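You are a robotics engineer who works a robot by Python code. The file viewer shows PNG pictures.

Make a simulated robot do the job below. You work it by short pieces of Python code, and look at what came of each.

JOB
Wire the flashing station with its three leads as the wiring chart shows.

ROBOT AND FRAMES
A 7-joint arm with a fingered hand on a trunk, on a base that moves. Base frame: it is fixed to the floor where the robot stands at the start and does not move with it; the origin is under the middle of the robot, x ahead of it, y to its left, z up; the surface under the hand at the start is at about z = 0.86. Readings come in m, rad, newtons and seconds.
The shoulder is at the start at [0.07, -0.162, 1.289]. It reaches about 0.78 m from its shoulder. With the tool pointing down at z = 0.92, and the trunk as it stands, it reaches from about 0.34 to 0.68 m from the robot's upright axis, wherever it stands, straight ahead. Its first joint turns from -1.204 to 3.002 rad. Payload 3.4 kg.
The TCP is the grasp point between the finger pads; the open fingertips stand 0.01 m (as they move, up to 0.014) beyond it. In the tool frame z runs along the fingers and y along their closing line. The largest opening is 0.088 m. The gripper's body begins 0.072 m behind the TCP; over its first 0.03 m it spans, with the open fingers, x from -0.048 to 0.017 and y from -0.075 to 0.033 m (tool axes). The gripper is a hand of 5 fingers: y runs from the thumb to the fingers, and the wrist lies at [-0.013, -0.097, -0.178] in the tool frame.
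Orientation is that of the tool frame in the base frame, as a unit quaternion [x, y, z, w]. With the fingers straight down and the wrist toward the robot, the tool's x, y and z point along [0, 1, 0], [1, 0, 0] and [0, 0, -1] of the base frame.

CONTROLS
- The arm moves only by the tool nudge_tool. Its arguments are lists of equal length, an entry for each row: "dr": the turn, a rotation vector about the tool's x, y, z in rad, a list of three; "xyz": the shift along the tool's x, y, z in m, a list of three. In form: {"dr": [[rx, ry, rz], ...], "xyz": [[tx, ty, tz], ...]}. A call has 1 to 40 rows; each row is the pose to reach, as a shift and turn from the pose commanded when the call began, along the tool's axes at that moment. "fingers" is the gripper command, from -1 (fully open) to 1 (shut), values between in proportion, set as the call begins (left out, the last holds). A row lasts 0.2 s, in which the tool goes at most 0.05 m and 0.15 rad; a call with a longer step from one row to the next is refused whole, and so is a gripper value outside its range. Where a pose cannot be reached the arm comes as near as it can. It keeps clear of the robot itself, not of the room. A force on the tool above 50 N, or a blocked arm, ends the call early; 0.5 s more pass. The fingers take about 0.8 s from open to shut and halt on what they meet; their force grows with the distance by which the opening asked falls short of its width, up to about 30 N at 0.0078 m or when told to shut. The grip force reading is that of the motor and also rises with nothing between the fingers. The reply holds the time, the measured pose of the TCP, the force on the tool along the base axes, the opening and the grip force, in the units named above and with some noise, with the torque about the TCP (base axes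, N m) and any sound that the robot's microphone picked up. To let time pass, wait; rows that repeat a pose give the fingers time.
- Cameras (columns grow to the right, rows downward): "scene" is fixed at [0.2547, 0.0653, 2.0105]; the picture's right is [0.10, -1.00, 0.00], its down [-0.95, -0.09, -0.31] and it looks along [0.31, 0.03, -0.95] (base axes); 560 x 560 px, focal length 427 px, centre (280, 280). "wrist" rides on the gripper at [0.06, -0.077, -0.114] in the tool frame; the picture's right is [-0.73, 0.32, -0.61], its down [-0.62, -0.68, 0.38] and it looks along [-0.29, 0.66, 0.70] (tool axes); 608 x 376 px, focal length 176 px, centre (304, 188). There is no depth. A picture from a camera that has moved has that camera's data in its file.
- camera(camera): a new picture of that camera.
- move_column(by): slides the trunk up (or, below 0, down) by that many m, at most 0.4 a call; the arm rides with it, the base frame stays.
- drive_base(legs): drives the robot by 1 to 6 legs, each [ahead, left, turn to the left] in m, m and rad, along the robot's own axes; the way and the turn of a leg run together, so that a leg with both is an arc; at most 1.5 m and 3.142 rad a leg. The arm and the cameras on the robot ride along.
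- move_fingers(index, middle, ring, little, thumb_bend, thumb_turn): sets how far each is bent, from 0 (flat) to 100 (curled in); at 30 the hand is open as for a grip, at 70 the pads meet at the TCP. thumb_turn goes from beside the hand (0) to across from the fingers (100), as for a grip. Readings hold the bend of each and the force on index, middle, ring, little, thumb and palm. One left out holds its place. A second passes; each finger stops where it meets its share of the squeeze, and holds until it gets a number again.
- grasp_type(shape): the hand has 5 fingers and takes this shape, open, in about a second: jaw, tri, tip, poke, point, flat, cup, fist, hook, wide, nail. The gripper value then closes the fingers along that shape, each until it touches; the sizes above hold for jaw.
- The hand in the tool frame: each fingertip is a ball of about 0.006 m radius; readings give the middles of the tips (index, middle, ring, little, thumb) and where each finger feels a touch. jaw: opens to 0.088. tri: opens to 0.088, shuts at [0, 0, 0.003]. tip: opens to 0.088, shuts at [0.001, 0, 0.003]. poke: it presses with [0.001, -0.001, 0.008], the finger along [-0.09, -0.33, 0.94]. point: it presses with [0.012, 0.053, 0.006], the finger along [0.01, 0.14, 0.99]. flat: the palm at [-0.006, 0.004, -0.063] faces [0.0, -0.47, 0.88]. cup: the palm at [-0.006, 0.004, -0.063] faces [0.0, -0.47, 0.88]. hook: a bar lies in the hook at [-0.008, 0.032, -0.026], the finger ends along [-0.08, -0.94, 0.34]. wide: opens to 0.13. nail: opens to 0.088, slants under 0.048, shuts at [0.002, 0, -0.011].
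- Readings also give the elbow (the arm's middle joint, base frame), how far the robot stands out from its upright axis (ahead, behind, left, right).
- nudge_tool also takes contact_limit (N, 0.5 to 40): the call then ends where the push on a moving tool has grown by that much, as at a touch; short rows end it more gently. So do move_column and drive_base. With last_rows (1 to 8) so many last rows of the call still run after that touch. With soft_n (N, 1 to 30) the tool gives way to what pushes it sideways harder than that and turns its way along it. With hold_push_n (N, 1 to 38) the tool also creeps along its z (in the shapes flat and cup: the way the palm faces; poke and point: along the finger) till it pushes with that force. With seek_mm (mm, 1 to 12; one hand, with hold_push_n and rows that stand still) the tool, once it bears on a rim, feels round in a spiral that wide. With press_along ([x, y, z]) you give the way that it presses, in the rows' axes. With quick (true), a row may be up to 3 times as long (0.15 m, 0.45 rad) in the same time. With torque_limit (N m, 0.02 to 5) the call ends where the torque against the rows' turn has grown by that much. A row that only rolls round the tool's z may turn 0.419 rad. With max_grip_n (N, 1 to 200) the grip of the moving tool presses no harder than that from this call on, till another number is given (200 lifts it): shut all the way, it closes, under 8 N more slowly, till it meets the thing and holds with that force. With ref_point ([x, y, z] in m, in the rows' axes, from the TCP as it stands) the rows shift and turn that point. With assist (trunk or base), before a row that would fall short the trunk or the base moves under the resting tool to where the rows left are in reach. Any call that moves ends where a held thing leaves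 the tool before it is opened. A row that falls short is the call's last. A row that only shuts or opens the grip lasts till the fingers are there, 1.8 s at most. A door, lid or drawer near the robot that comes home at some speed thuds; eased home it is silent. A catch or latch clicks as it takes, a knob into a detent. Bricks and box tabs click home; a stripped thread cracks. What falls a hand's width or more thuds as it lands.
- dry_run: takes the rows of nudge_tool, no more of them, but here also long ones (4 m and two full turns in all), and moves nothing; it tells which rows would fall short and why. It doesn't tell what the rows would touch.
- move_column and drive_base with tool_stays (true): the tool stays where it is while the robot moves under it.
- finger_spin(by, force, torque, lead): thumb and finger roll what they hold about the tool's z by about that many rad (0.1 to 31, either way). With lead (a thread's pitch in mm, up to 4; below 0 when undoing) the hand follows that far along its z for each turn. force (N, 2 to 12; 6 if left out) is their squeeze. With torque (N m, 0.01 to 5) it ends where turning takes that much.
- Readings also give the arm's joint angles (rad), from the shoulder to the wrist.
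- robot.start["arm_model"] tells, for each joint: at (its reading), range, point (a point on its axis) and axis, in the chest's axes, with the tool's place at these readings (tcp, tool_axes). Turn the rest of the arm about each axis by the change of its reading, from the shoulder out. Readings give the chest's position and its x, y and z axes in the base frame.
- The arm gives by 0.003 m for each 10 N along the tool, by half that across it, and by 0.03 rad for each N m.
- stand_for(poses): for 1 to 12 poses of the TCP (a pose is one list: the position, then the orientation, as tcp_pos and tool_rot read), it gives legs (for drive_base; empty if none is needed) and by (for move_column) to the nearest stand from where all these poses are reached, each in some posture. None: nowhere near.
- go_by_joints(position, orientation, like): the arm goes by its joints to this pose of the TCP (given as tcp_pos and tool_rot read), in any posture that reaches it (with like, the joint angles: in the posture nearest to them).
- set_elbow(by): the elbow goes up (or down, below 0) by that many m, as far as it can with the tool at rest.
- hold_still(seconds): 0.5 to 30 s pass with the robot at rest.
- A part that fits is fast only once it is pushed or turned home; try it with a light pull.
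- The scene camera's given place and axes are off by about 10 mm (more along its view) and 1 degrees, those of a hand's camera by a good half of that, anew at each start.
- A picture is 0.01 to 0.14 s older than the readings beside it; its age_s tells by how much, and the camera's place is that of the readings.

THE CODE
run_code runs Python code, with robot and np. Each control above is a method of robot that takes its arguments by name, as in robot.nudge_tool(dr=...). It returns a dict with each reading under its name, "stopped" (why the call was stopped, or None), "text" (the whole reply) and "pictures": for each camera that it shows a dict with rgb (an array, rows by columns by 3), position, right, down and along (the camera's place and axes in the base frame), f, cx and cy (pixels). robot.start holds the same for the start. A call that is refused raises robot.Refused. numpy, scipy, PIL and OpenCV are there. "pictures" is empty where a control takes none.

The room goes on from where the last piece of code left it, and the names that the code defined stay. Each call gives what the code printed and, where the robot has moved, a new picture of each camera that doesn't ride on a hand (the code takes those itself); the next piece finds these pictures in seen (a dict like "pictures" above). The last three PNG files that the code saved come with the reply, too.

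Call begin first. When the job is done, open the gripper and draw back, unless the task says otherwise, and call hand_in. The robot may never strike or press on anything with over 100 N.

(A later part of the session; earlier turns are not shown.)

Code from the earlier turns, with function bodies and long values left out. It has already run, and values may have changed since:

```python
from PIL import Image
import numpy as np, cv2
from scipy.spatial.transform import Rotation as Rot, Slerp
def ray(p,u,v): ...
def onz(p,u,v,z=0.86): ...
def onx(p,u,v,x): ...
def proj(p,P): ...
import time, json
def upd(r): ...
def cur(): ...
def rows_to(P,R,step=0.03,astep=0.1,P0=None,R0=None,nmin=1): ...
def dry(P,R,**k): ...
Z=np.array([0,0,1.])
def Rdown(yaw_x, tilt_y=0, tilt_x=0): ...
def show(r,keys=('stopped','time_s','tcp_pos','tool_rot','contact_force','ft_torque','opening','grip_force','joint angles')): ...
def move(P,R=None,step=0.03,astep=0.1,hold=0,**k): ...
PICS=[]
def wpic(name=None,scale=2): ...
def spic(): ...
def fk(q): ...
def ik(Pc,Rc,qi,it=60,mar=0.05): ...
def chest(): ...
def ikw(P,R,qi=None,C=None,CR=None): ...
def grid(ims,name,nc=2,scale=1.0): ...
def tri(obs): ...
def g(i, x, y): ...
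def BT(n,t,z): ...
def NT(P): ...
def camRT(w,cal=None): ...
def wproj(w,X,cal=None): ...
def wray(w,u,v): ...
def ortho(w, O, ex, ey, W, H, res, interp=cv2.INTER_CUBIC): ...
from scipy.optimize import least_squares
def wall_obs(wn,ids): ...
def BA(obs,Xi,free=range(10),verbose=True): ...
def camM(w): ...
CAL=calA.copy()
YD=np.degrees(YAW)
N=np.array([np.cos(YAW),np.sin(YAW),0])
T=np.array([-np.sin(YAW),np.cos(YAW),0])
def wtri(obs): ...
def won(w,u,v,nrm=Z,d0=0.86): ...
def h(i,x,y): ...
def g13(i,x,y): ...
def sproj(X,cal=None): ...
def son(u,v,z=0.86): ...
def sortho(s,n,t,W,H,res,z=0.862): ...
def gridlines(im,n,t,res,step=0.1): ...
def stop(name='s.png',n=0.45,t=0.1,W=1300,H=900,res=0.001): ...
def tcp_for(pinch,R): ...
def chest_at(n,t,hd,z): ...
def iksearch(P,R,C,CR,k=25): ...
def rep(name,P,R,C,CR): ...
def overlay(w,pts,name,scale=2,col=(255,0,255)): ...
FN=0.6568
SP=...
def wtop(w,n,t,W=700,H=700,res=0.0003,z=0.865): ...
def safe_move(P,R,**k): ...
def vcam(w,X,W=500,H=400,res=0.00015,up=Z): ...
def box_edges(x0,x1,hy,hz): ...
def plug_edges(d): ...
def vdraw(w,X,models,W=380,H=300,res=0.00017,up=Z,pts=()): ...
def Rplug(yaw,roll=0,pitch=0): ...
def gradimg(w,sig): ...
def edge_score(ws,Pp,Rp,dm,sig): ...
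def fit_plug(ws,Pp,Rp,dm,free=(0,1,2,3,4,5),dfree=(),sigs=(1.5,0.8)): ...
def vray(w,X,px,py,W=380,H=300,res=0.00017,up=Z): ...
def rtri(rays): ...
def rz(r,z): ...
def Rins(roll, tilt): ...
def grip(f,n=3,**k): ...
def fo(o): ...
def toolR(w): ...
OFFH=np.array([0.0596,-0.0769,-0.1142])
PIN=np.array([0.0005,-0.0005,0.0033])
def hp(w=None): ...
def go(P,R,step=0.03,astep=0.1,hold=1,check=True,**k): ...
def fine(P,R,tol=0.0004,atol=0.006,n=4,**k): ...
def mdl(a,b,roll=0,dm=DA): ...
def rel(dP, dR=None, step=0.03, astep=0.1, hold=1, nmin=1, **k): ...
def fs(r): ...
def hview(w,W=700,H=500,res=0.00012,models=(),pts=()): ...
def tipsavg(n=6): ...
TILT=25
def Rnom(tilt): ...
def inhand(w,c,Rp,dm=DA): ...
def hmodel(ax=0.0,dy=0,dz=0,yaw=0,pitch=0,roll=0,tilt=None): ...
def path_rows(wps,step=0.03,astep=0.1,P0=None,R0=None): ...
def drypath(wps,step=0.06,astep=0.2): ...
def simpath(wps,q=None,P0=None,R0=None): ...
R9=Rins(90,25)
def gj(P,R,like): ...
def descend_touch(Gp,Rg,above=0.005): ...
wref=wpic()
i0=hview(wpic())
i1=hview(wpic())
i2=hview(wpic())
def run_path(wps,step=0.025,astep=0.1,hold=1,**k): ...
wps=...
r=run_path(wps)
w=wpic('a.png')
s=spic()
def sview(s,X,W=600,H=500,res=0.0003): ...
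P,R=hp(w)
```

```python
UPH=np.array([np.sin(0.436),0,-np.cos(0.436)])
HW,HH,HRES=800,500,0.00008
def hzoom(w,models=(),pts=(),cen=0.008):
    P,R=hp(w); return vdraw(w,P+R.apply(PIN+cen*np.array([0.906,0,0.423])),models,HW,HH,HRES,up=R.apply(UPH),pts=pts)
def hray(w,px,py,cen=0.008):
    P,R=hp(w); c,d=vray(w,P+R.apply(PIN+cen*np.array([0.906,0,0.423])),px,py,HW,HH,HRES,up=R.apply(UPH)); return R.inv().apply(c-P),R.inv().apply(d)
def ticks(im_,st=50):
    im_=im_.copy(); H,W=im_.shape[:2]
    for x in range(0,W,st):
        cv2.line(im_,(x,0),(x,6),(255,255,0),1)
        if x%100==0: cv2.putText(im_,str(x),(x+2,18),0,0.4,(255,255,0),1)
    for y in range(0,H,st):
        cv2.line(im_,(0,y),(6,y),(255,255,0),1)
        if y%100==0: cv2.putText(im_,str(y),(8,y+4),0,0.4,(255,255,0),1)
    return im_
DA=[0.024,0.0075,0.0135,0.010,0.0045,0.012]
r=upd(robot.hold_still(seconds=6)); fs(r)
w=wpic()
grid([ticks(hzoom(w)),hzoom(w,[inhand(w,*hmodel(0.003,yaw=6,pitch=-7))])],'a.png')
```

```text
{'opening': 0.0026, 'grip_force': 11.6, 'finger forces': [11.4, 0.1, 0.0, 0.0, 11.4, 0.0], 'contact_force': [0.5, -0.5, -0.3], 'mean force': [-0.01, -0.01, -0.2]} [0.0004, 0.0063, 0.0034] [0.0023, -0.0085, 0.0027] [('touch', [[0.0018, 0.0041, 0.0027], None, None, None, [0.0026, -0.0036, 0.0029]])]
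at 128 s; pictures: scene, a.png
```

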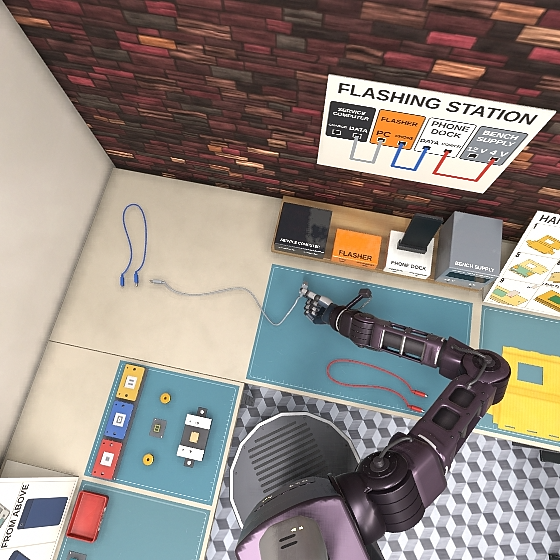

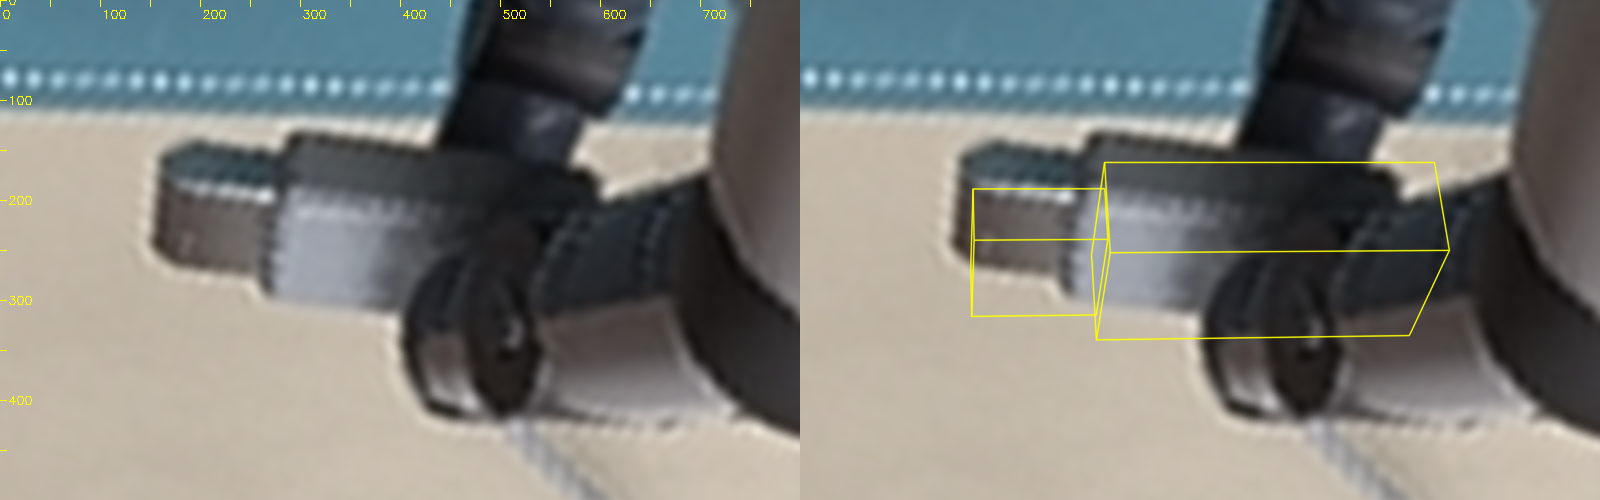

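```python
def track(w,wr,box=(140,110,390,320)):
    a=hzoom(wr).astype(np.float32).mean(2); b=hzoom(w).astype(np.float32).mean(2)
    x0,y0,x1,y1=box; tp=a[y0:y1,x0:x1]
    m=cv2.matchTemplate(b,tp,cv2.TM_CCOEFF_NORMED); yy,xx=np.unravel_index(m.argmax(),m.shape)
    return xx-x0,yy-y0,round(float(m.max()),2)
wr=w; ims=[]
for i in range(16):
    r=upd(robot.hold_still(seconds=0.7)); w=wpic()
    print(r['time_s'],track(w,wr),r['fingertips'][0],r['fingertips'][4],r['bend'],r['finger forces'][0])
    if i%2==0: ims.append(cv2.resize(hzoom(w),None,fx=0.5,fy=0.5))
grid(ims,'a.png',4)
```

```text
128.8 (np.int64(2), np.int64(8), 0.97) [0.0004, 0.0063, 0.0034] [0.0008, -0.0075, 0.0025] [69.0, 100.0, 100.0, 100.0, 70.0, 100.0] 11.2
129.5 (np.int64(2), np.int64(8), 0.97) [0.0004, 0.0063, 0.0034] [0.0008, -0.0075, 0.0025] [69.0, 100.0, 100.0, 100.0, 70.0, 100.0] 11.2
130.2 (np.int64(2), np.int64(8), 0.97) [0.0004, 0.0063, 0.0034] [0.0008, -0.0075, 0.0025] [69.0, 100.0, 100.0, 100.0, 70.0, 100.0] 11.2
130.9 (np.int64(4), np.int64(12), 0.95) [0.0004, 0.0063, 0.0034] [0.0008, -0.0075, 0.0025] [69.0, 100.0, 100.0, 100.0, 70.0, 100.0] 11.4
131.6 (np.int64(4), np.int64(12), 0.95) [0.0004, 0.0063, 0.0034] [0.0008, -0.0075, 0.0025] [69.0, 100.0, 100.0, 100.0, 70.0, 100.0] 11.4
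132.3 (np.int64(4), np.int64(12), 0.95) [0.0004, 0.0063, 0.0034] [0.0008, -0.0075, 0.0025] [69.0, 100.0, 100.0, 100.0, 70.0, 100.0] 11.4
133.0 (np.int64(4), np.int64(12), 0.95) [0.0004, 0.0063, 0.0034] [0.0008, -0.0075, 0.0025] [69.0, 100.0, 100.0, 100.0, 70.0, 100.0] 11.5
133.7 (np.int64(4), np.int64(12), 0.95) [0.0004, 0.0063, 0.0034] [0.0008, -0.0075, 0.0025] [69.0, 100.0, 100.0, 100.0, 70.0, 100.0] 11.4
134.4 (np.int64(4), np.int64(12), 0.95) [0.0004, 0.0063, 0.0034] [0.0008, -0.0075, 0.0025] [69.0, 100.0, 100.0, 100.0, 70.0, 100.0] 11.4
135.1 (np.int64(4), np.int64(12), 0.95) [0.0004, 0.0063, 0.0034] [0.0008, -0.0075, 0.0025] [69.0, 100.0, 100.0, 100.0, 70.0, 100.0] 11.4
135.8 (np.int64(4), np.int64(12), 0.95) [0.0004, 0.0063, 0.0034] [0.0008, -0.0075, 0.0025] [69.0, 100.0, 100.0, 100.0, 70.0, 100.0] 11.4
136.5 (np.int64(4), np.int64(12), 0.95) [0.0004, 0.0063, 0.0034] [0.0008, -0.0075, 0.0025] [69.0, 100.0, 100.0, 100.0, 70.0, 100.0] 11.4
137.2 (np.int64(4), np.int64(12), 0.95) [0.0004, 0.0063, 0.0034] [0.0008, -0.0075, 0.0025] [69.0, 100.0, 100.0, 100.0, 70.0, 100.0] 11.3
137.9 (np.int64(19), np.int64(51), 0.68) [0.0004, 0.0063, 0.0034] [-0.0009, -0.0082, 0.0024] [68.0, 100.0, 100.0, 100.0, 70.0, 100.0] 11.5
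138.8 (np.int64(13), np.int64(45), 0.7) [0.0004, 0.0063, 0.0034] [-0.0009, -0.0082, 0.0024] [69.0, 100.0, 100.0, 100.0, 70.0, 100.0] 11.5
139.5 (np.int64(13), np.int64(45), 0.7) [0.0004, 0.0063, 0.0034] [-0.0009, -0.0082, 0.0024] [69.0, 100.0, 100.0, 100.0, 70.0, 100.0] 11.5
at 140 s; pictures: scene, a.png
```

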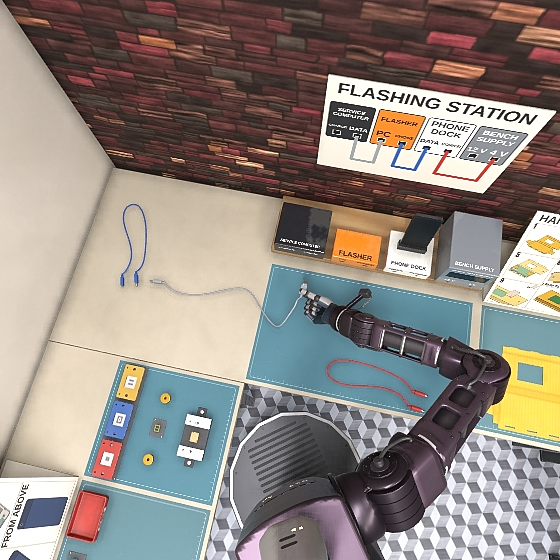

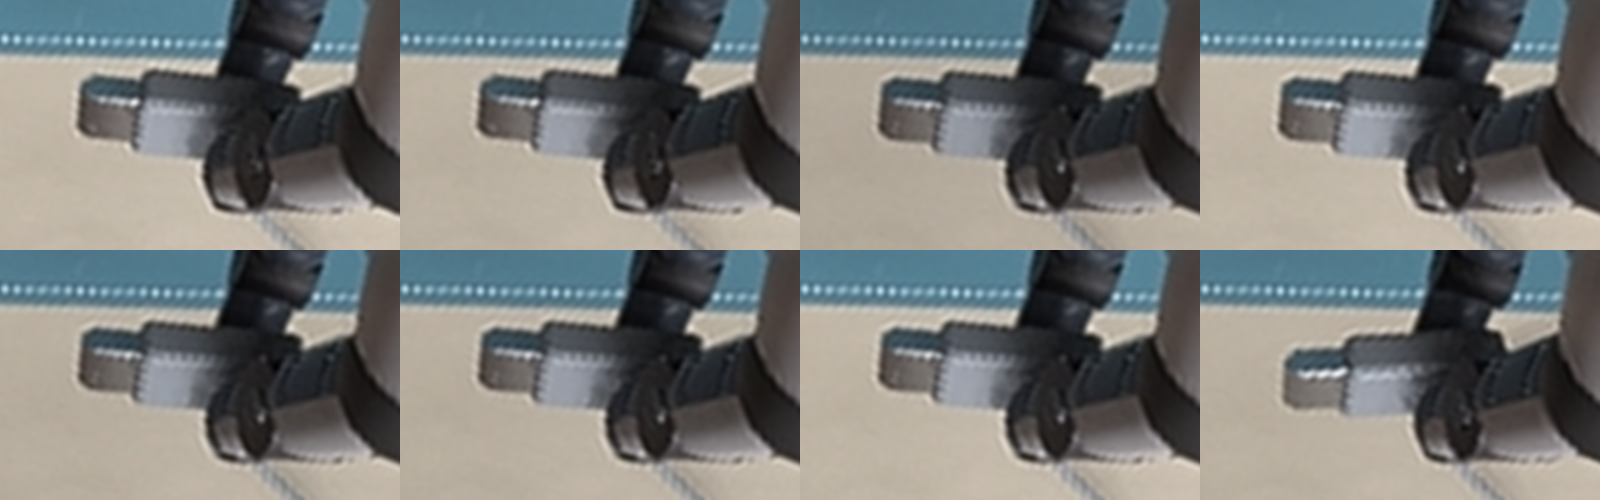

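```python
def tip_from_px(w,px,py,zoff,tilt=None):
    c,d=hray(w,px,py); Rn=Rnom(TILT if tilt is None else tilt); zn=Rn.apply([0,0,1.])
    X=c+d*((PIN@zn+zoff)-c@zn)/(d@zn); return X, Rn.inv().apply(X-PIN)
IH=dict(tip=PIN+Rnom(25).apply([0.027,0.0005,0.0036]),Rp=Rnom(25)*Rplug(2,0,-7))
def pose_for(tipW,roll=90):
    R=Rplug(YD,roll)*IH['Rp'].inv(); return np.asarray(tipW)-R.apply(IH['tip']),R
P,R=pose_for(SP['cD']-0.06*N+0.01*Z); r=go(P,R,step=0.015); show(r)
wa=wpic()
P,R=pose_for(SP['cD']-0.03*N+0.003*Z); r=go(P,R,step=0.008,contact_limit=3); show(r)
w=wpic('a.png')
def face(w,k,W=500,H=300,res=0.0001,n=None):
    X=SP[k] if n is None else SP[k]+(n-FN)*N
    im_=ortho(w,X,-T,-Z,W,H,res)[0].copy()
    cv2.drawMarker(im_,(W//2,H//2),(255,0,255),cv2.MARKER_CROSS,12,1); return ticks(im_)
grid([face(wa,'cD'),face(wa,'fPC'),face(w,'cD'),face(w,'fPC')],'b.png')
Image.fromarray(ticks(hzoom(w))).save('c.png')
```

```text
{'stopped': None, 'time_s': 140.9, 'tcp_pos': [0.5785, 0.0343, 0.9152], 'tool_rot': [0.692, -0.165, 0.142, -0.689], 'contact_force': [0.4, 0.4, -0.7], 'ft_torque': [0.01, 0.0, 0.02], 'opening': 0.003, 'grip_force': 11.0, 'joint angles': [1.178, 1.154, -1.969, 1.642, -2.063, -0.073, 0.239]}
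{'stopped': None, 'time_s': 142.8, 'tcp_pos': [0.6096, 0.0309, 0.9073], 'tool_rot': [0.694, -0.163, 0.142, -0.687], 'contact_force': [0.5, -0.3, -0.4], 'ft_torque': [-0.05, 0.01, 0.01], 'opening': 0.003, 'grip_force': 11.1, 'joint angles': [1.372, 1.037, -2.271, 1.473, -2.154, -0.239, 0.468]}
at 143 s; pictures: scene, a.png, b.png, c.png
```

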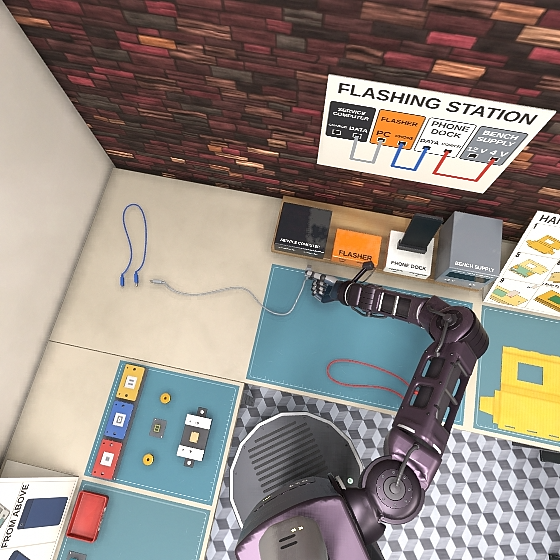

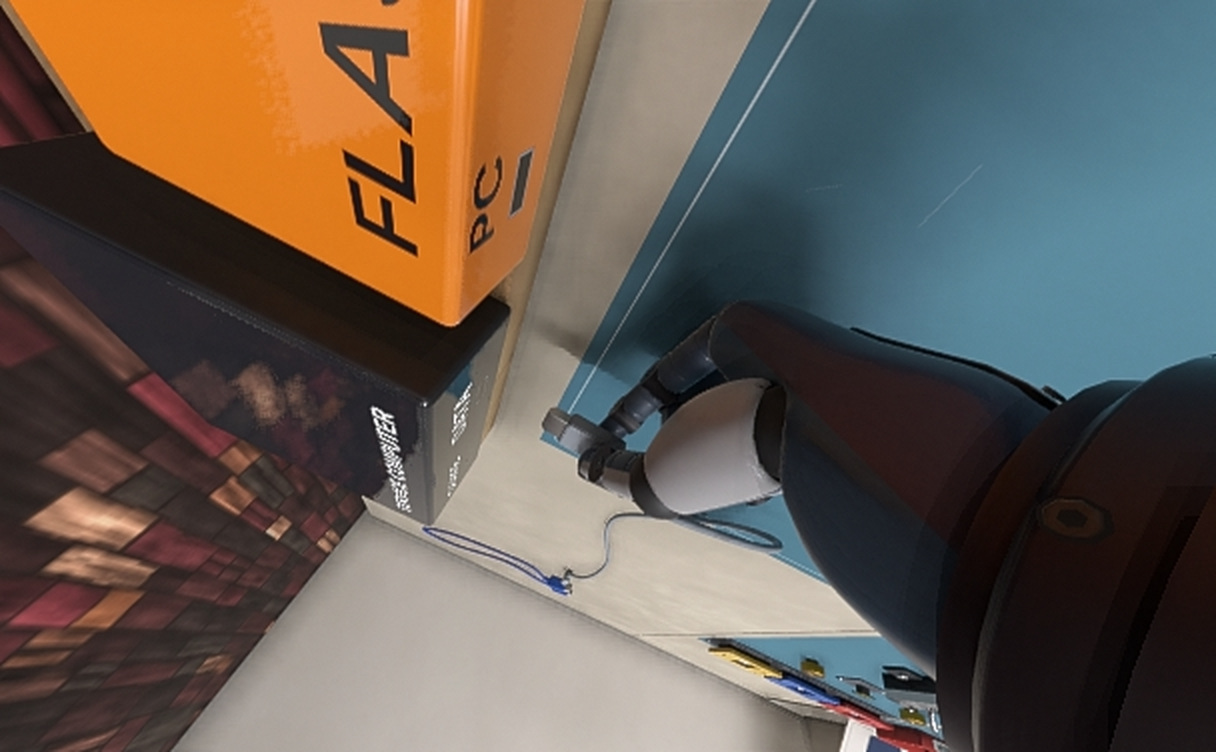

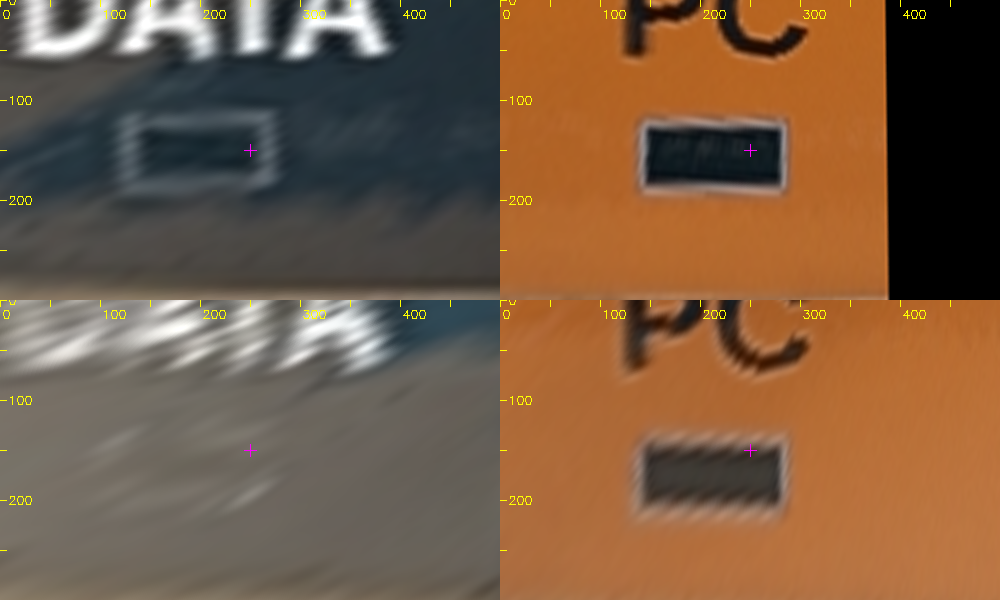

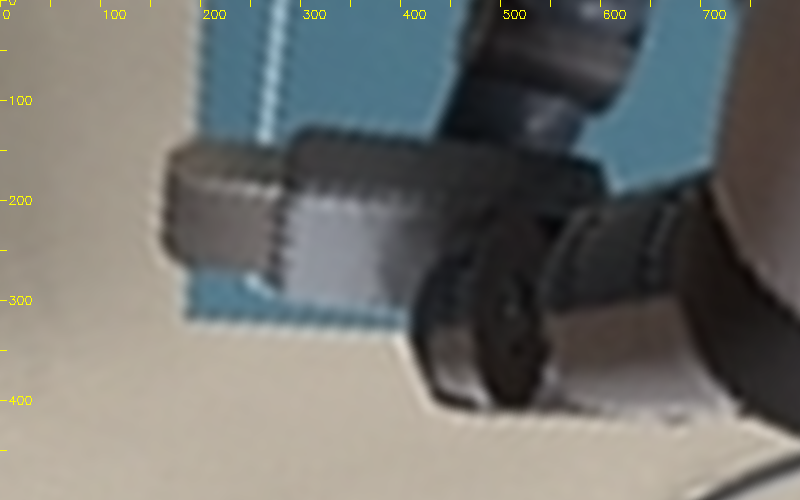

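```python
# find the heights of the device tops by comparing rectified views
def topv(i,t,z,n=0.675): return ticks(ortho(PICS[i],BT(n,t,z),-T,-N,1500,200,0.0003)[0],100)
print(len(PICS))
ids=[i for i in range(len(PICS)) if i in (0,23,24)]
def ncc_z(t,n,ia,ib,zs,W=300,H=80):
    out=[]
    for z in zs:
        a=ortho(PICS[ia],BT(n,t,z),-T,-N,W,H,0.0003)[0].astype(np.float32).mean(2); b=ortho(PICS[ib],BT(n,t,z),-T,-N,W,H,0.0003)[0].astype(np.float32).mean(2)
        out.append(np.corrcoef(a.ravel(),b.ravel())[0,1])
    return zs[int(np.argmax(out))],max(out)
zs=np.arange(0.92,0.95,0.0005)
print(ncc_z(-0.01,0.675,0,2,zs),ncc_z(-0.01,0.675,23,22,zs),ncc_z(-0.154,0.675,0,3,zs),ncc_z(-0.154,0.675,23,21,zs),ncc_z(0.14,0.675,0,11,zs),ncc_z(0.14,0.675,0,17,zs))
grid([topv(i,0,0.931) for i in (0,2,23,24,22,w['id'],wa['id'])],'a.png',1)
```

```text
111
(np.float64(0.9264999999999993), np.float64(0.5586897202090142)) (np.float64(0.9249999999999995), np.float64(0.9221506207172442)) (np.float64(0.9284999999999991), np.float64(0.7063410400090148)) (np.float64(0.9264999999999993), np.float64(0.8927576483182633)) (np.float64(0.9379999999999981), np.float64(0.8131744306659204)) (np.float64(0.9379999999999981), np.float64(0.7789136590530792))
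at 143 s; pictures: a.png
```

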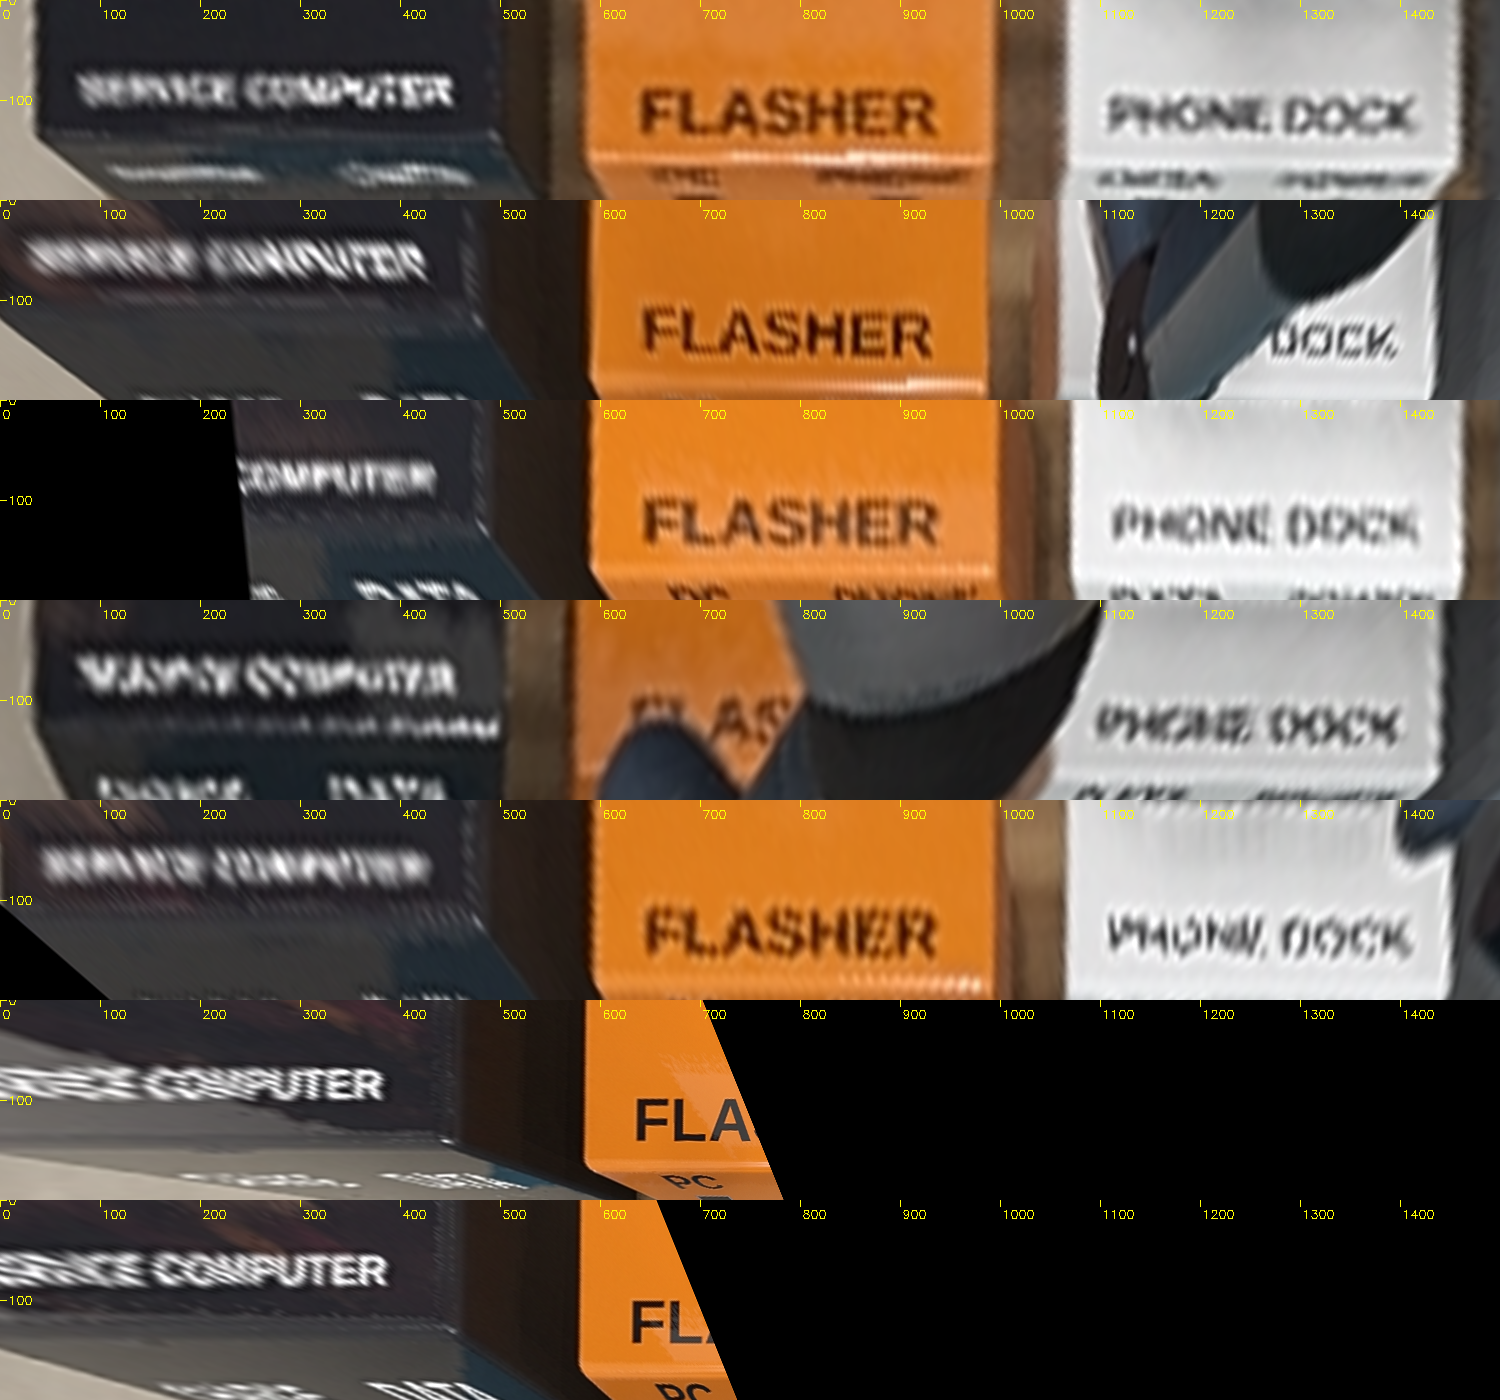

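```python
def camRT(w,cal=None):
    cal=CAL if cal is None else cal
    if 'M' not in w: w['M']=camM(w)
    M=w['M']; c=w['position']+M@cal[:3]; M=M@Rot.from_rotvec(cal[3:6]).as_matrix()
    if w.get('dx') is not None: c=c+w['dx'][:3]; M=Rot.from_rotvec(w['dx'][3:]).as_matrix()@M
    return c,M
HM=np.zeros((376,608),np.uint8)
cv2.fillPoly(HM,[np.array([[268,200],[300,195],[305,180],[335,155],[362,143],[400,148],[530,185],[608,168],[608,376],[462,376],[462,345],[420,315],[390,272],[350,294],[300,290],[280,275],[266,225]])],255)
FE={}
def addf(name,X,plane,hw,hh,res):
    ex,ey=(-T,-Z) if plane in('front','wall') else (-T,-N)
    FE[name]=dict(X=np.array(X),plane=plane,ex=ex,ey=ey,hw=hw,hh=hh,res=res,tm=None)
lab={'cCH':0.024,'cD':0.021,'fPC':0.012,'fPh':0.025,'dD':0.021,'dP':0.025,'V12':0.018,'V4':0.014}
for k,X in SP.items():
    addf('s_'+k,X,'front',36 if k[0] in'cf' else 28,20,0.00027)
    addf('l_'+k,X+0.0143*Z,'front',int(lab[k]/0.0003),24,0.0003)
for j,t in enumerate((0.022,-0.002,-0.028,-0.045)): addf(f'tf{j}',BT(0.675,t,0.926),'top',38,34,0.0003)
for j,t in enumerate((-0.122,-0.154,-0.185)): addf(f'td{j}',BT(0.674,t,0.926),'top',48,28,0.0003)
for j,t in enumerate((0.18,0.14,0.102)): addf(f'tc{j}',BT(0.675,t,0.938),'top',55,24,0.0003)
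addf('mTL',BT(0.6235,0.2215,0.861),'top',30,30,0.0006); addf('mTR',BT(0.6235,-0.335,0.861),'top',30,30,0.0006)
for t in np.arange(-0.28,0.72,0.06):
    for z in (0.92,0.98,1.04,1.10,1.17,1.24):
        if z<1.0 and t<0.26: continue
        if z<1.12 and t<-0.08: continue
        addf(f'w{t:.2f}_{z}',BT(0.8472,t,z),'wall',20,20,0.0013)
def fview(w,f,m=0):
    o,uv=ortho(w,f['X'],f['ex'],f['ey'],2*(f['hw']+m)+1,2*(f['hh']+m)+1,f['res'],cv2.INTER_CUBIC); return o.astype(np.float32).mean(2)
def fvis(w,f):
    c,M=camRT(w); nrm=np.cross(f['ey'],f['ex']); v=c-f['X']
    if (f['X']-c)@M[:,2]<0.02 or abs(v@nrm)/np.linalg.norm(v)<0.12 or v@nrm<0: return 0
    cs=np.array([f['X']+a*f['hw']*f['res']*f['ex']+b*f['hh']*f['res']*f['ey'] for a in(-1,0,1) for b in(-1,0,1)]); uv=wproj(w,cs)
    if (uv<1).any() or (uv[:,0]>606).any() or (uv[:,1]>374).any() or HM[uv[:,1].astype(int),uv[:,0].astype(int)].any(): return 0
    J=np.c_[(uv[7]-uv[1])/(2*f['hw']),(uv[5]-uv[3])/(2*f['hh'])]
    return np.linalg.svd(J)[1][1]   # px per template px, worst direction
def fmatch(w,f,srch=0.006):
    q=fvis(w,f)
    if q<0.06 or f['tm'] is None: return None
    s=int(max(srch*(2 if f['plane']=='wall' else 1)/f['res'],6)); b=fview(w,f,s); tp=f['tm']
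    m=cv2.matchTemplate(cv2.GaussianBlur(b,(0,0),0.8),cv2.GaussianBlur(tp,(0,0),0.8),cv2.TM_CCOEFF_NORMED); a,c=np.unravel_index(m.argmax(),m.shape)
    if m.max()<(0.8 if f['plane']=='wall' else 0.62) or a in(0,2*s) or c in(0,2*s): return None
    da=0.5*(m[a-1,c]-m[a+1,c])/(m[a-1,c]-2*m[a,c]+m[a+1,c]); db=0.5*(m[a,c-1]-m[a,c+1])/(m[a,c-1]-2*m[a,c]+m[a,c+1])
    return wproj(w,f['X']+f['ex']*(c-s+db)*f['res']+f['ey']*(a-s+da)*f['res']),float(m.max())
def mktemplates(ids):
    for k,f in FE.items():
        qs=[fvis(PICS[i],f) for i in ids]; j=int(np.argmax(qs)); f['tm']=None
        if qs[j]>0.1:
            tp=fview(PICS[ids[j]],f)
            if f['plane']=='wall':
                gx,gy=np.gradient(cv2.GaussianBlur(tp,(0,0),1)); ev=np.linalg.eigvalsh(np.array([[(gx*gx).mean(),(gx*gy).mean()],[(gx*gy).mean(),(gy*gy).mean()]]))
                if ev[0]<0.6 or ev[0]/ev[1]<0.12: continue
            f['tm']=tp; f['ref']=ids[j]
def matchall(w,srch=0.006):
    o={}
    for k,f in FE.items():
        m=fmatch(w,f,srch)
        if m: o[k]=m[0]
    return o
def locate(w,verbose=True,srchs=(0.007,0.003)):
    for sr in srchs:
        o=matchall(w,sr); ks=list(o)
        if not ks: print('no match'); return None
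        X=np.array([FE[k]['X'] for k in ks]); uv=np.array([o[k] for k in ks]); wt=np.array([0.6 if FE[k]['plane']=='wall' else 1 for k in ks])[:,None]
        def res(d):
            w['dx']=d; return np.r_[((wproj(w,X)-uv)*wt).ravel(),d[:3]/0.003*0.3,d[3:]/0.008*0.3]
        d0=w.get('dx'); s=least_squares(res,np.zeros(6) if d0 is None else d0,loss='soft_l1',f_scale=0.4,x_scale=[.001]*3+[.005]*3); w['dx']=s.x
    e=np.linalg.norm(wproj(w,X)-uv,axis=1); w['obs']=o
    if verbose: print('loc',w['id'],'dx mm',(NT(s.x[:3])*1000).round(1),'rot deg',np.degrees(NT(s.x[3:])).round(2),'n',len(ks),'med',np.median(e).round(2),{k:round(float(x),1) for k,x in zip(ks,e) if k[0]!='w'})
    return s.x
base_ids=[0,2,3,9,10,11,17,18,19,20,21,22,23,24]
mktemplates(base_ids)
print(sum(f['tm'] is not None for f in FE.values()),len(FE))
near=[i for i,p_ in enumerate(PICS) if i>24 and p_['P']@T<0.2]; print(near)
new_ids=[near[0],wa['id'],w['id']]
for i in base_ids+new_ids: locate(PICS[i])
```

```text
83 104
[88, 89, 90, 91, 92, 93, 94, 95, 96, 97, 98, 99, 100, 101, 102, 103, 104, 105, 106, 107, 108, 109, 110]
loc 0 dx mm [ 2.4 -0.7  3.6] rot deg [-0.08  0.48  0.2 ] n 25 med 0.27 {'l_cCH': 0.7, 'tf0': 0.1, 'tf1': 0.1, 'tf2': 0.1, 'tf3': 0.2, 'tc0': 0.6, 'tc1': 0.4, 'tc2': 0.3, 'mTL': 0.3}
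loc 2 dx mm [ 0.3 -0.5  0.9] rot deg [-0.13  0.05  0.07] n 41 med 0.45 {'s_cCH': 0.3, 'l_cCH': 0.3, 's_cD': 0.5, 'l_cD': 0.4, 's_fPC': 0.5, 'l_fPC': 0.5, 's_fPh': 0.7, 'l_fPh': 0.9, 's_dP': 0.9, 's_V12': 0.1, 'l_V12': 0.4, 'tf0': 1.2, 'tf1': 1.0, 'tf2': 0.9, 'tf3': 0.8, 'tc0': 1.8, 'tc1': 1.3, 'tc2': 1.4}
loc 3 dx mm [-0.1 -0.7  0.3] rot deg [0.04 0.09 0.14] n 30 med 0.47 {'s_cCH': 0.3, 's_cD': 0.3, 'l_cD': 0.4, 's_fPC': 0.4, 'l_fPC': 0.5, 's_fPh': 0.3, 'l_fPh': 0.7, 's_dD': 0.2, 'l_dD': 0.2, 's_dP': 0.3, 'l_dP': 0.3, 's_V4': 0.3, 'l_V4': 0.3, 'td0': 0.2, 'td1': 0.7}
loc 9 dx mm [-0.2 -0.2  0.2] rot deg [0.01 0.07 0.1 ] n 29 med 0.32 {'s_cCH': 0.2, 'l_cCH': 0.1, 's_cD': 0.3, 'l_cD': 0.3, 's_fPC': 0.3, 'l_fPC': 0.2, 's_fPh': 0.1, 'l_fPh': 0.5, 's_dD': 0.5, 's_V12': 0.1, 'l_V12': 0.1, 'td0': 0.3, 'mTL': 0.6}
loc 10 dx mm [ 0.5 -0.4 -0. ] rot deg [ 0.03 -0.03  0.11] n 24 med 0.36 {'s_cCH': 0.0, 'l_cCH': 0.4, 's_cD': 0.4, 'l_cD': 0.4, 's_fPC': 0.3, 'l_fPC': 0.3, 's_dP': 0.6, 'l_dP': 0.4, 'tc1': 2.0, 'tc2': 2.0, 'mTL': 0.6}
loc 11 dx mm [ 0.  -0.2 -0.2] rot deg [ 0.01 -0.03  0.03] n 25 med 0.09 {'s_cCH': 0.2, 'l_cCH': 0.2, 's_fPh': 0.1, 'l_fPh': 0.1, 'tf3': 0.9, 'tc0': 0.9, 'tc1': 0.6, 'mTL': 0.2}
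loc 17 dx mm [ 0.7 -0.9 -0. ] rot deg [-0.01 -0.02  0.02] n 31 med 0.24 {'s_cCH': 0.3, 'l_cCH': 0.2, 's_dD': 0.1, 'l_dD': 0.3, 's_dP': 0.2, 'l_dP': 0.1, 'tc0': 0.5, 'tc1': 0.4, 'mTL': 0.4}
loc 18 dx mm [0.4 0.1 1.4] rot deg [-0.08 -0.13  0.11] n 44 med 0.64 {'s_cCH': 0.1, 'l_cCH': 0.2, 's_cD': 0.2, 'l_cD': 0.2, 's_dD': 0.2, 'l_dD': 0.5, 'td1': 1.7, 'mTL': 0.1}
loc 19 dx mm [ 1.5 -0.1 -0.4] rot deg [0.07 0.03 0.06] n 16 med 0.29 {'s_dD': 0.3, 'td0': 0.9, 'td1': 0.2, 'mTL': 0.3}
loc 20 dx mm [-1.9 -1.8 -0.7] rot deg [-0.02  0.1   0.02] n 34 med 0.41 {'s_fPC': 0.3, 'l_fPC': 0.1, 's_fPh': 0.1, 'l_fPh': 0.2, 's_V12': 0.2, 'l_V12': 0.1}
loc 21 dx mm [-0.6  2.2  1.7] rot deg [-0.07  0.12 -0.24] n 28 med 0.42 {'s_fPC': 0.4, 'l_fPC': 0.4, 's_fPh': 0.2, 'l_fPh': 0.4, 's_dD': 0.3, 'l_dD': 0.4, 's_dP': 0.3, 'l_dP': 0.3, 's_V12': 0.5, 'l_V12': 0.5, 's_V4': 0.4, 'l_V4': 0.3, 'tf3': 1.7, 'td0': 1.4, 'td1': 0.5, 'mTR': 0.4}
loc 22 dx mm [ 1.1 -0.7  0.7] rot deg [0.01 0.06 0.1 ] n 33 med 0.54 {'s_cCH': 0.4, 'l_cCH': 0.5, 's_cD': 0.7, 'l_cD': 0.5, 's_fPC': 0.7, 'l_fPC': 0.7, 's_fPh': 0.8, 'l_fPh': 0.9, 'tf0': 1.2, 'tf1': 1.0, 'tf2': 0.8, 'tf3': 0.7, 'tc0': 2.5, 'tc1': 1.7, 'tc2': 1.7}
loc 23 dx mm [1.3 0.8 0.4] rot deg [-0.    0.12  0.02] n 22 med 0.44 {'s_cD': 0.7, 'l_cD': 0.4, 's_fPC': 0.4, 'l_fPC': 0.4, 's_fPh': 0.3, 'l_fPh': 0.5, 's_dD': 0.3, 'l_dD': 0.1, 's_dP': 0.4, 'l_dP': 0.2, 's_V12': 0.1, 'l_V12': 0.2, 'tf0': 1.7, 'tf1': 1.4, 'tf2': 1.3, 'tf3': 1.2, 'td0': 1.3, 'td1': 0.7, 'tc2': 1.9}
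loc 24 dx mm [ 0.  -1.1 -1.4] rot deg [-0.07 -0.18  0.13] n 39 med 0.29 {'s_cCH': 0.2, 'l_cCH': 0.3, 's_dD': 0.1, 'l_dD': 0.4, 's_dP': 0.1, 'l_dP': 0.1, 'td1': 1.7, 'tc0': 0.1, 'tc1': 0.1, 'mTL': 0.1}
loc 88 dx mm [ 1.3 -1.6 -0.5] rot deg [ 0.11 -0.05 -0.16] n 3 med 0.17 {'s_cCH': 0.2, 'l_cCH': 0.2, 'mTL': 0.1}
loc 108 dx mm [ 2.  -3.3 -2.4] rot deg [ 0.6  -0.14  0.28] n 25 med 0.47 {'s_cCH': 0.1, 'l_cCH': 0.2, 's_cD': 0.1, 'l_cD': 0.4, 's_fPC': 0.3, 'l_fPC': 0.5, 'tc2': 3.2, 'mTL': 0.1}
loc 110 dx mm [ 0.9 -3.3 -0.2] rot deg [ 0.46 -0.24  0.31] n 20 med 0.6 {'l_cD': 1.1, 's_fPC': 0.5, 'l_fPC': 1.0, 'tf0': 7.6}
at 143 s; pictures: none, as the robot has not moved
```

```python
from scipy.sparse import lil_matrix
def fullBA(ids,srch=0.003,freecal=(6,7,8,9)):
    global CAL,FN
    obs={i:matchall(PICS[i],srch) for i in ids}
    cnt={}
    for o in obs.values():
        for k in o: cnt[k]=cnt.get(k,0)+1
    keys=[k for k in FE if cnt.get(k,0)>=2]; ki={k:j for j,k in enumerate(keys)}
    by={i:(np.array([ki[k] for k in obs[i] if k in ki],int),np.array([v for k,v in obs[i].items() if k in ki]).reshape(-1,2)) for i in ids}
    wt=np.array([0.6 if FE[k]['plane']=='wall' else 1 for k in keys])
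    X0_=np.array([FE[k]['X'] for k in keys]); fc=list(freecal); nc=len(fc); ni=len(ids); nk=len(keys)
    fr=[j for j,k in enumerate(keys) if FE[k]['plane']=='front']; wl=[j for j,k in enumerate(keys) if FE[k]['plane']=='wall']
    grp=[fr,wl]; tops=[[j for j,k in enumerate(keys) if k[:2]==p_] for p_ in('tf','td','tc')]
    def res(x):
        cal=CAL.copy(); cal[fc]=x[:nc]; D=x[nc:nc+6*ni].reshape(-1,6); X=x[nc+6*ni:].reshape(-1,3); out=[]
        for a,i in enumerate(ids):
            PICS[i]['dx']=D[a]; out.append(((wproj(PICS[i],X[by[i][0]],cal)-by[i][1])*wt[by[i][0]][:,None]).ravel()); out.append(np.r_[D[a,:3]/0.002,D[a,3:]/0.005]*0.25)
        for g_ in grp: n_=X[g_]@N; out.append((n_-n_.mean())/0.0004*0.25)
        for g_ in tops: out.append((X[g_,2]-X[g_,2].mean())/0.0002*0.25)
        out.append(((X-X0_)/0.02*0.25).ravel())
        return np.concatenate(out)
    x0=np.r_[CAL[fc],np.concatenate([np.zeros(6) if PICS[i].get('dx') is None else PICS[i]['dx'] for i in ids]),X0_.ravel()]
    s=least_squares(res,x0,loss='soft_l1',f_scale=0.35,x_scale=np.r_[[[0,0,0,0,0,0,1,.002,1,1][j] for j in fc],([.001]*3+[.005]*3)*ni,[.001]*3*nk],max_nfev=12)
    rr=res(s.x); CAL[fc]=s.x[:nc]; X=s.x[nc+6*ni:].reshape(-1,3)
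    for k,j in ki.items(): FE[k]['X']=X[j]
    for k in FE:
        if k not in ki: FE[k]['tm']=None
    FN=float((X[fr]@N).mean())
    print('cal',CAL[6:],'FN',FN,'wall',(X[wl]@N).mean(),'med',np.median(np.abs(rr[:1000])))
    for i in ids:
        e=np.linalg.norm(wproj(PICS[i],X[by[i][0]])-by[i][1],axis=1); print(i,len(e),np.median(e).round(2),(NT(PICS[i]['dx'][:3])*1000).round(1),np.degrees(NT(PICS[i]['dx'][3:])).round(2))
def centre_sockets():
    for k in SP:
        f=FE['s_'+k]; offs=[]
        for i in MAPIDS:
            q=fvis(PICS[i],f)
            if q<0.17: continue
            b=cv2.GaussianBlur(fview(PICS[i],f,8),(0,0),0.8); tp=b[8:-8,8:-8][::-1,::-1].copy()
            m=cv2.matchTemplate(b,tp,cv2.TM_CCOEFF_NORMED); a,c=np.unravel_index(m.argmax(),m.shape)
            if m.max()<0.7 or a in(0,16) or c in(0,16): continue
            da=0.5*(m[a-1,c]-m[a+1,c])/(m[a-1,c]-2*m[a,c]+m[a+1,c]); db=0.5*(m[a,c-1]-m[a,c+1])/(m[a,c-1]-2*m[a,c]+m[a,c+1])
            offs.append([(c-8+db)/2*f['res'],(a-8+da)/2*f['res']])
        if offs:
            o=np.median(offs,0); SP[k]=f['X']+f['ex']*o[0]+f['ey']*o[1]; print(k,NT(SP[k]),len(offs),(np.std(offs,0)*1000).round(2))
        else: print(k,'none',NT(f['X']))
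MAPIDS=base_ids+new_ids
t0=time.time()
fullBA(MAPIDS,0.005); mktemplates(MAPIDS); fullBA(MAPIDS); centre_sockets(); print(time.time()-t0)
```

```text
cal [-0.013   0.0003 -0.1544  0.26  ] FN 0.6571371453617216 wall 0.8472813698771962 med 0.04673484177623379
0 25 0.17 [1.5 0.4 3. ] [-0.05  0.48  0.1 ]
2 41 0.08 [ 0.7 -0.5  1.1] [-0.12  0.13  0.1 ]
3 30 0.09 [ 0.  -1.5 -0.1] [0.08 0.16 0.17]
9 29 0.11 [ 0.7 -0.6 -0.5] [0.04 0.06 0.21]
10 27 0.09 [ 0.6 -1.  -0.1] [0.07 0.05 0.2 ]
11 25 0.18 [-0.2  0.   0.2] [-0.05  0.06  0.02]
17 31 0.17 [ 0.6 -0.1 -0.2] [ 0.02  0.02 -0.06]
18 43 0.13 [ 0.3 -0.2  1.1] [-0.09 -0.11  0.07]
19 16 0.1 [ 0.9 -0.9 -0.9] [ 0.07 -0.03 -0.01]
20 34 0.15 [-0.7 -1.5 -1.4] [-0.04  0.05 -0.01]
21 30 0.04 [-0.6  1.3  1.2] [-0.05  0.12 -0.19]
22 33 0.08 [ 1.8 -0.5  0.2] [0.11 0.06 0.17]
23 22 0.06 [1.1 0.1 0.2] [0.1  0.15 0.06]
24 39 0.17 [ 0.3  0.  -1. ] [-0.17 -0.01  0.01]
88 3 0.12 [ 1.4 -1.7  0.1] [ 0.13 -0.01 -0.12]
108 26 0.12 [ 1.8 -3.7 -1.5] [ 0.48 -0.19  0.27]
110 22 0.17 [ 0.9 -3.6  0.4] [ 0.41 -0.15  0.33]
cal [0.2199 0.0005 0.1076 0.2703] FN 0.6560072050880581 wall 0.8459602758444957 med 0.032676099474034714
0 25 0.12 [0.3 1.1 1.4] [-0.07  0.36  0.21]
2 40 0.07 [0.  0.1 1.3] [-0.19  0.23  0.2 ]
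3 34 0.07 [-0.2 -0.1  0. ] [0.02 0.22 0.27]
9 31 0.06 [ 0.4  0.7 -0.3] [-0.02  0.12  0.3 ]
10 26 0.06 [-0.2 -0.3  0.2] [-0.01  0.15  0.28]
11 23 0.16 [-1.4  0.2  0.4] [-0.13  0.18  0.13]
17 31 0.13 [-0.4 -0.1  0.2] [-0.05  0.16  0.06]
18 43 0.07 [-0.2  0.3  1.3] [-0.17 -0.09  0.17]
19 16 0.06 [ 0.2  0.2 -1. ] [ 0.01 -0.12  0.05]
20 33 0.1 [-0.5  0.1 -1.5] [-0.1  -0.04  0.08]
21 30 0.04 [-1.   1.6  1.7] [-0.09  0.22  0.01]
22 32 0.05 [ 1.4 -0.   0.3] [0.06 0.16 0.3 ]
23 22 0.04 [ 1.4 -0.2 -0. ] [0.14 0.21 0.31]
24 38 0.13 [ 0.   0.4 -0.5] [-0.25  0.13  0.08]
88 3 0.09 [ 0.3 -1.4  0.1] [ 0.06  0.07 -0.05]
108 26 0.05 [ 0.6 -2.8 -1.4] [ 0.31 -0.15  0.32]
110 20 0.06 [ 0.5 -1.9 -1.1] [ 0.37 -0.19  0.4 ]
cCH none [0.6557 0.1766 0.9042]
cD [0.6558 0.1092 0.9055] 2 [0.   0.04]
fPC [0.6558 0.0226 0.9052] 6 [0.04 0.03]
fPh [ 0.6559 -0.0411  0.9049] 4 [0.05 0.04]
dD [ 0.656  -0.1228  0.9046] 5 [0.04 0.04]
dP [ 0.6559 -0.1827  0.9044] 3 [0.02 0.03]
V12 none [ 0.6559 -0.2655  0.9054]
V4 none [ 0.656  -0.3294  0.9049]
11.343989849090576
at 143 s; pictures: none, as the robot has not moved
```

```python
def hp(w=None):
    if w is None: w=wpic()
    Rt=toolR(w); P=w['position']-Rt@OFFH; R=Rot.from_matrix(Rt)
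    if w.get('dx') is not None:
        c0=w['position']+camM(w)@CAL[:3]; Rd=Rot.from_rotvec(w['dx'][3:]); P=c0+w['dx'][:3]+Rd.apply(P-c0); R=Rd*R
    return P,R
LAST={'dx':None}
def lp(verbose=True):
    w=wpic(); w['dx']=None if LAST['dx'] is None else LAST['dx'].copy()
    d=locate(w,verbose); LAST['dx']=d; return w
def gom(w,wps,step=0.01,astep=0.05,hold=1,**k):
    P0,R0=hp(w); dr,xyz=path_rows(wps,step,astep,P0,R0)
    dr+=[dr[-1]]*hold; xyz+=[xyz[-1]]*hold
    r=upd(robot.nudge_tool(dr=dr,xyz=xyz,**k))
    if r['stopped']: print('STOPPED',r['stopped'][:60],r['contact_force'])
    return r
def tiperr(w,k):
    P,R=hp(w); e=NT(P+R.apply(IH['tip'])-SP[k])*1000
    a=(R*IH['Rp']).apply([1,0,0]); print('tip-socket mm (n,t,z)',e.round(2),'axis',NT(a).round(3)); return e
def state(k,name='a.png'):
    w=lp(); tiperr(w,k); P,R=hp(w)
    grid([ticks(hzoom(w,pts=[P+R.apply(IH['tip']),SP[k]])),cv2.resize(w['rgb'],(HW,HH),interpolation=cv2.INTER_CUBIC)],name); return w
w=PICS[110]; X,o=tip_from_px(w,165,205,0.0036); print(X,o)
IH['tip']=X; IH['Rp']=Rnom(25)*Rplug(0,0,-7)
LAST['dx']=w['dx'].copy(); tiperr(w,'cD')
r=gom(w,[pose_for(SP['cD']-0.008*N)],step=0.005,contact_limit=3); fs(r)
w=state('cD')
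```

```text
[0.0261 0.001  0.0113] [ 0.0265 -0.0015  0.0036]
tip-socket mm (n,t,z) [-28.09  -2.88  -0.65] axis [ 1.     0.007 -0.03 ]
{'opening': 0.0007, 'grip_force': 11.2, 'finger forces': [10.4, 0.1, 0.0, 0.0, 10.3, 0.0], 'contact_force': [0.3, 0.1, 0.4], 'mean force': None} [0.0021, 0.0072, 0.0036] [-0.0006, -0.0084, 0.0025] [('touch', [[0.0013, 0.0042, 0.004], None, None, None, [-0.0008, -0.0038, 0.0031]])]
loc 111 dx mm [ 0.5 -1.2 -1.9] rot deg [ 0.37 -0.25  0.55] n 22 med 0.07 {'s_fPC': 0.1, 'l_fPC': 0.0, 'tf0': 0.1, 'tc0': 0.0, 'tc1': 0.2, 'tc2': 0.1}
tip-socket mm (n,t,z) [-8.24 -0.43  0.18] axis [ 1.     0.001 -0.005]
at 144 s; pictures: scene, a.png
```

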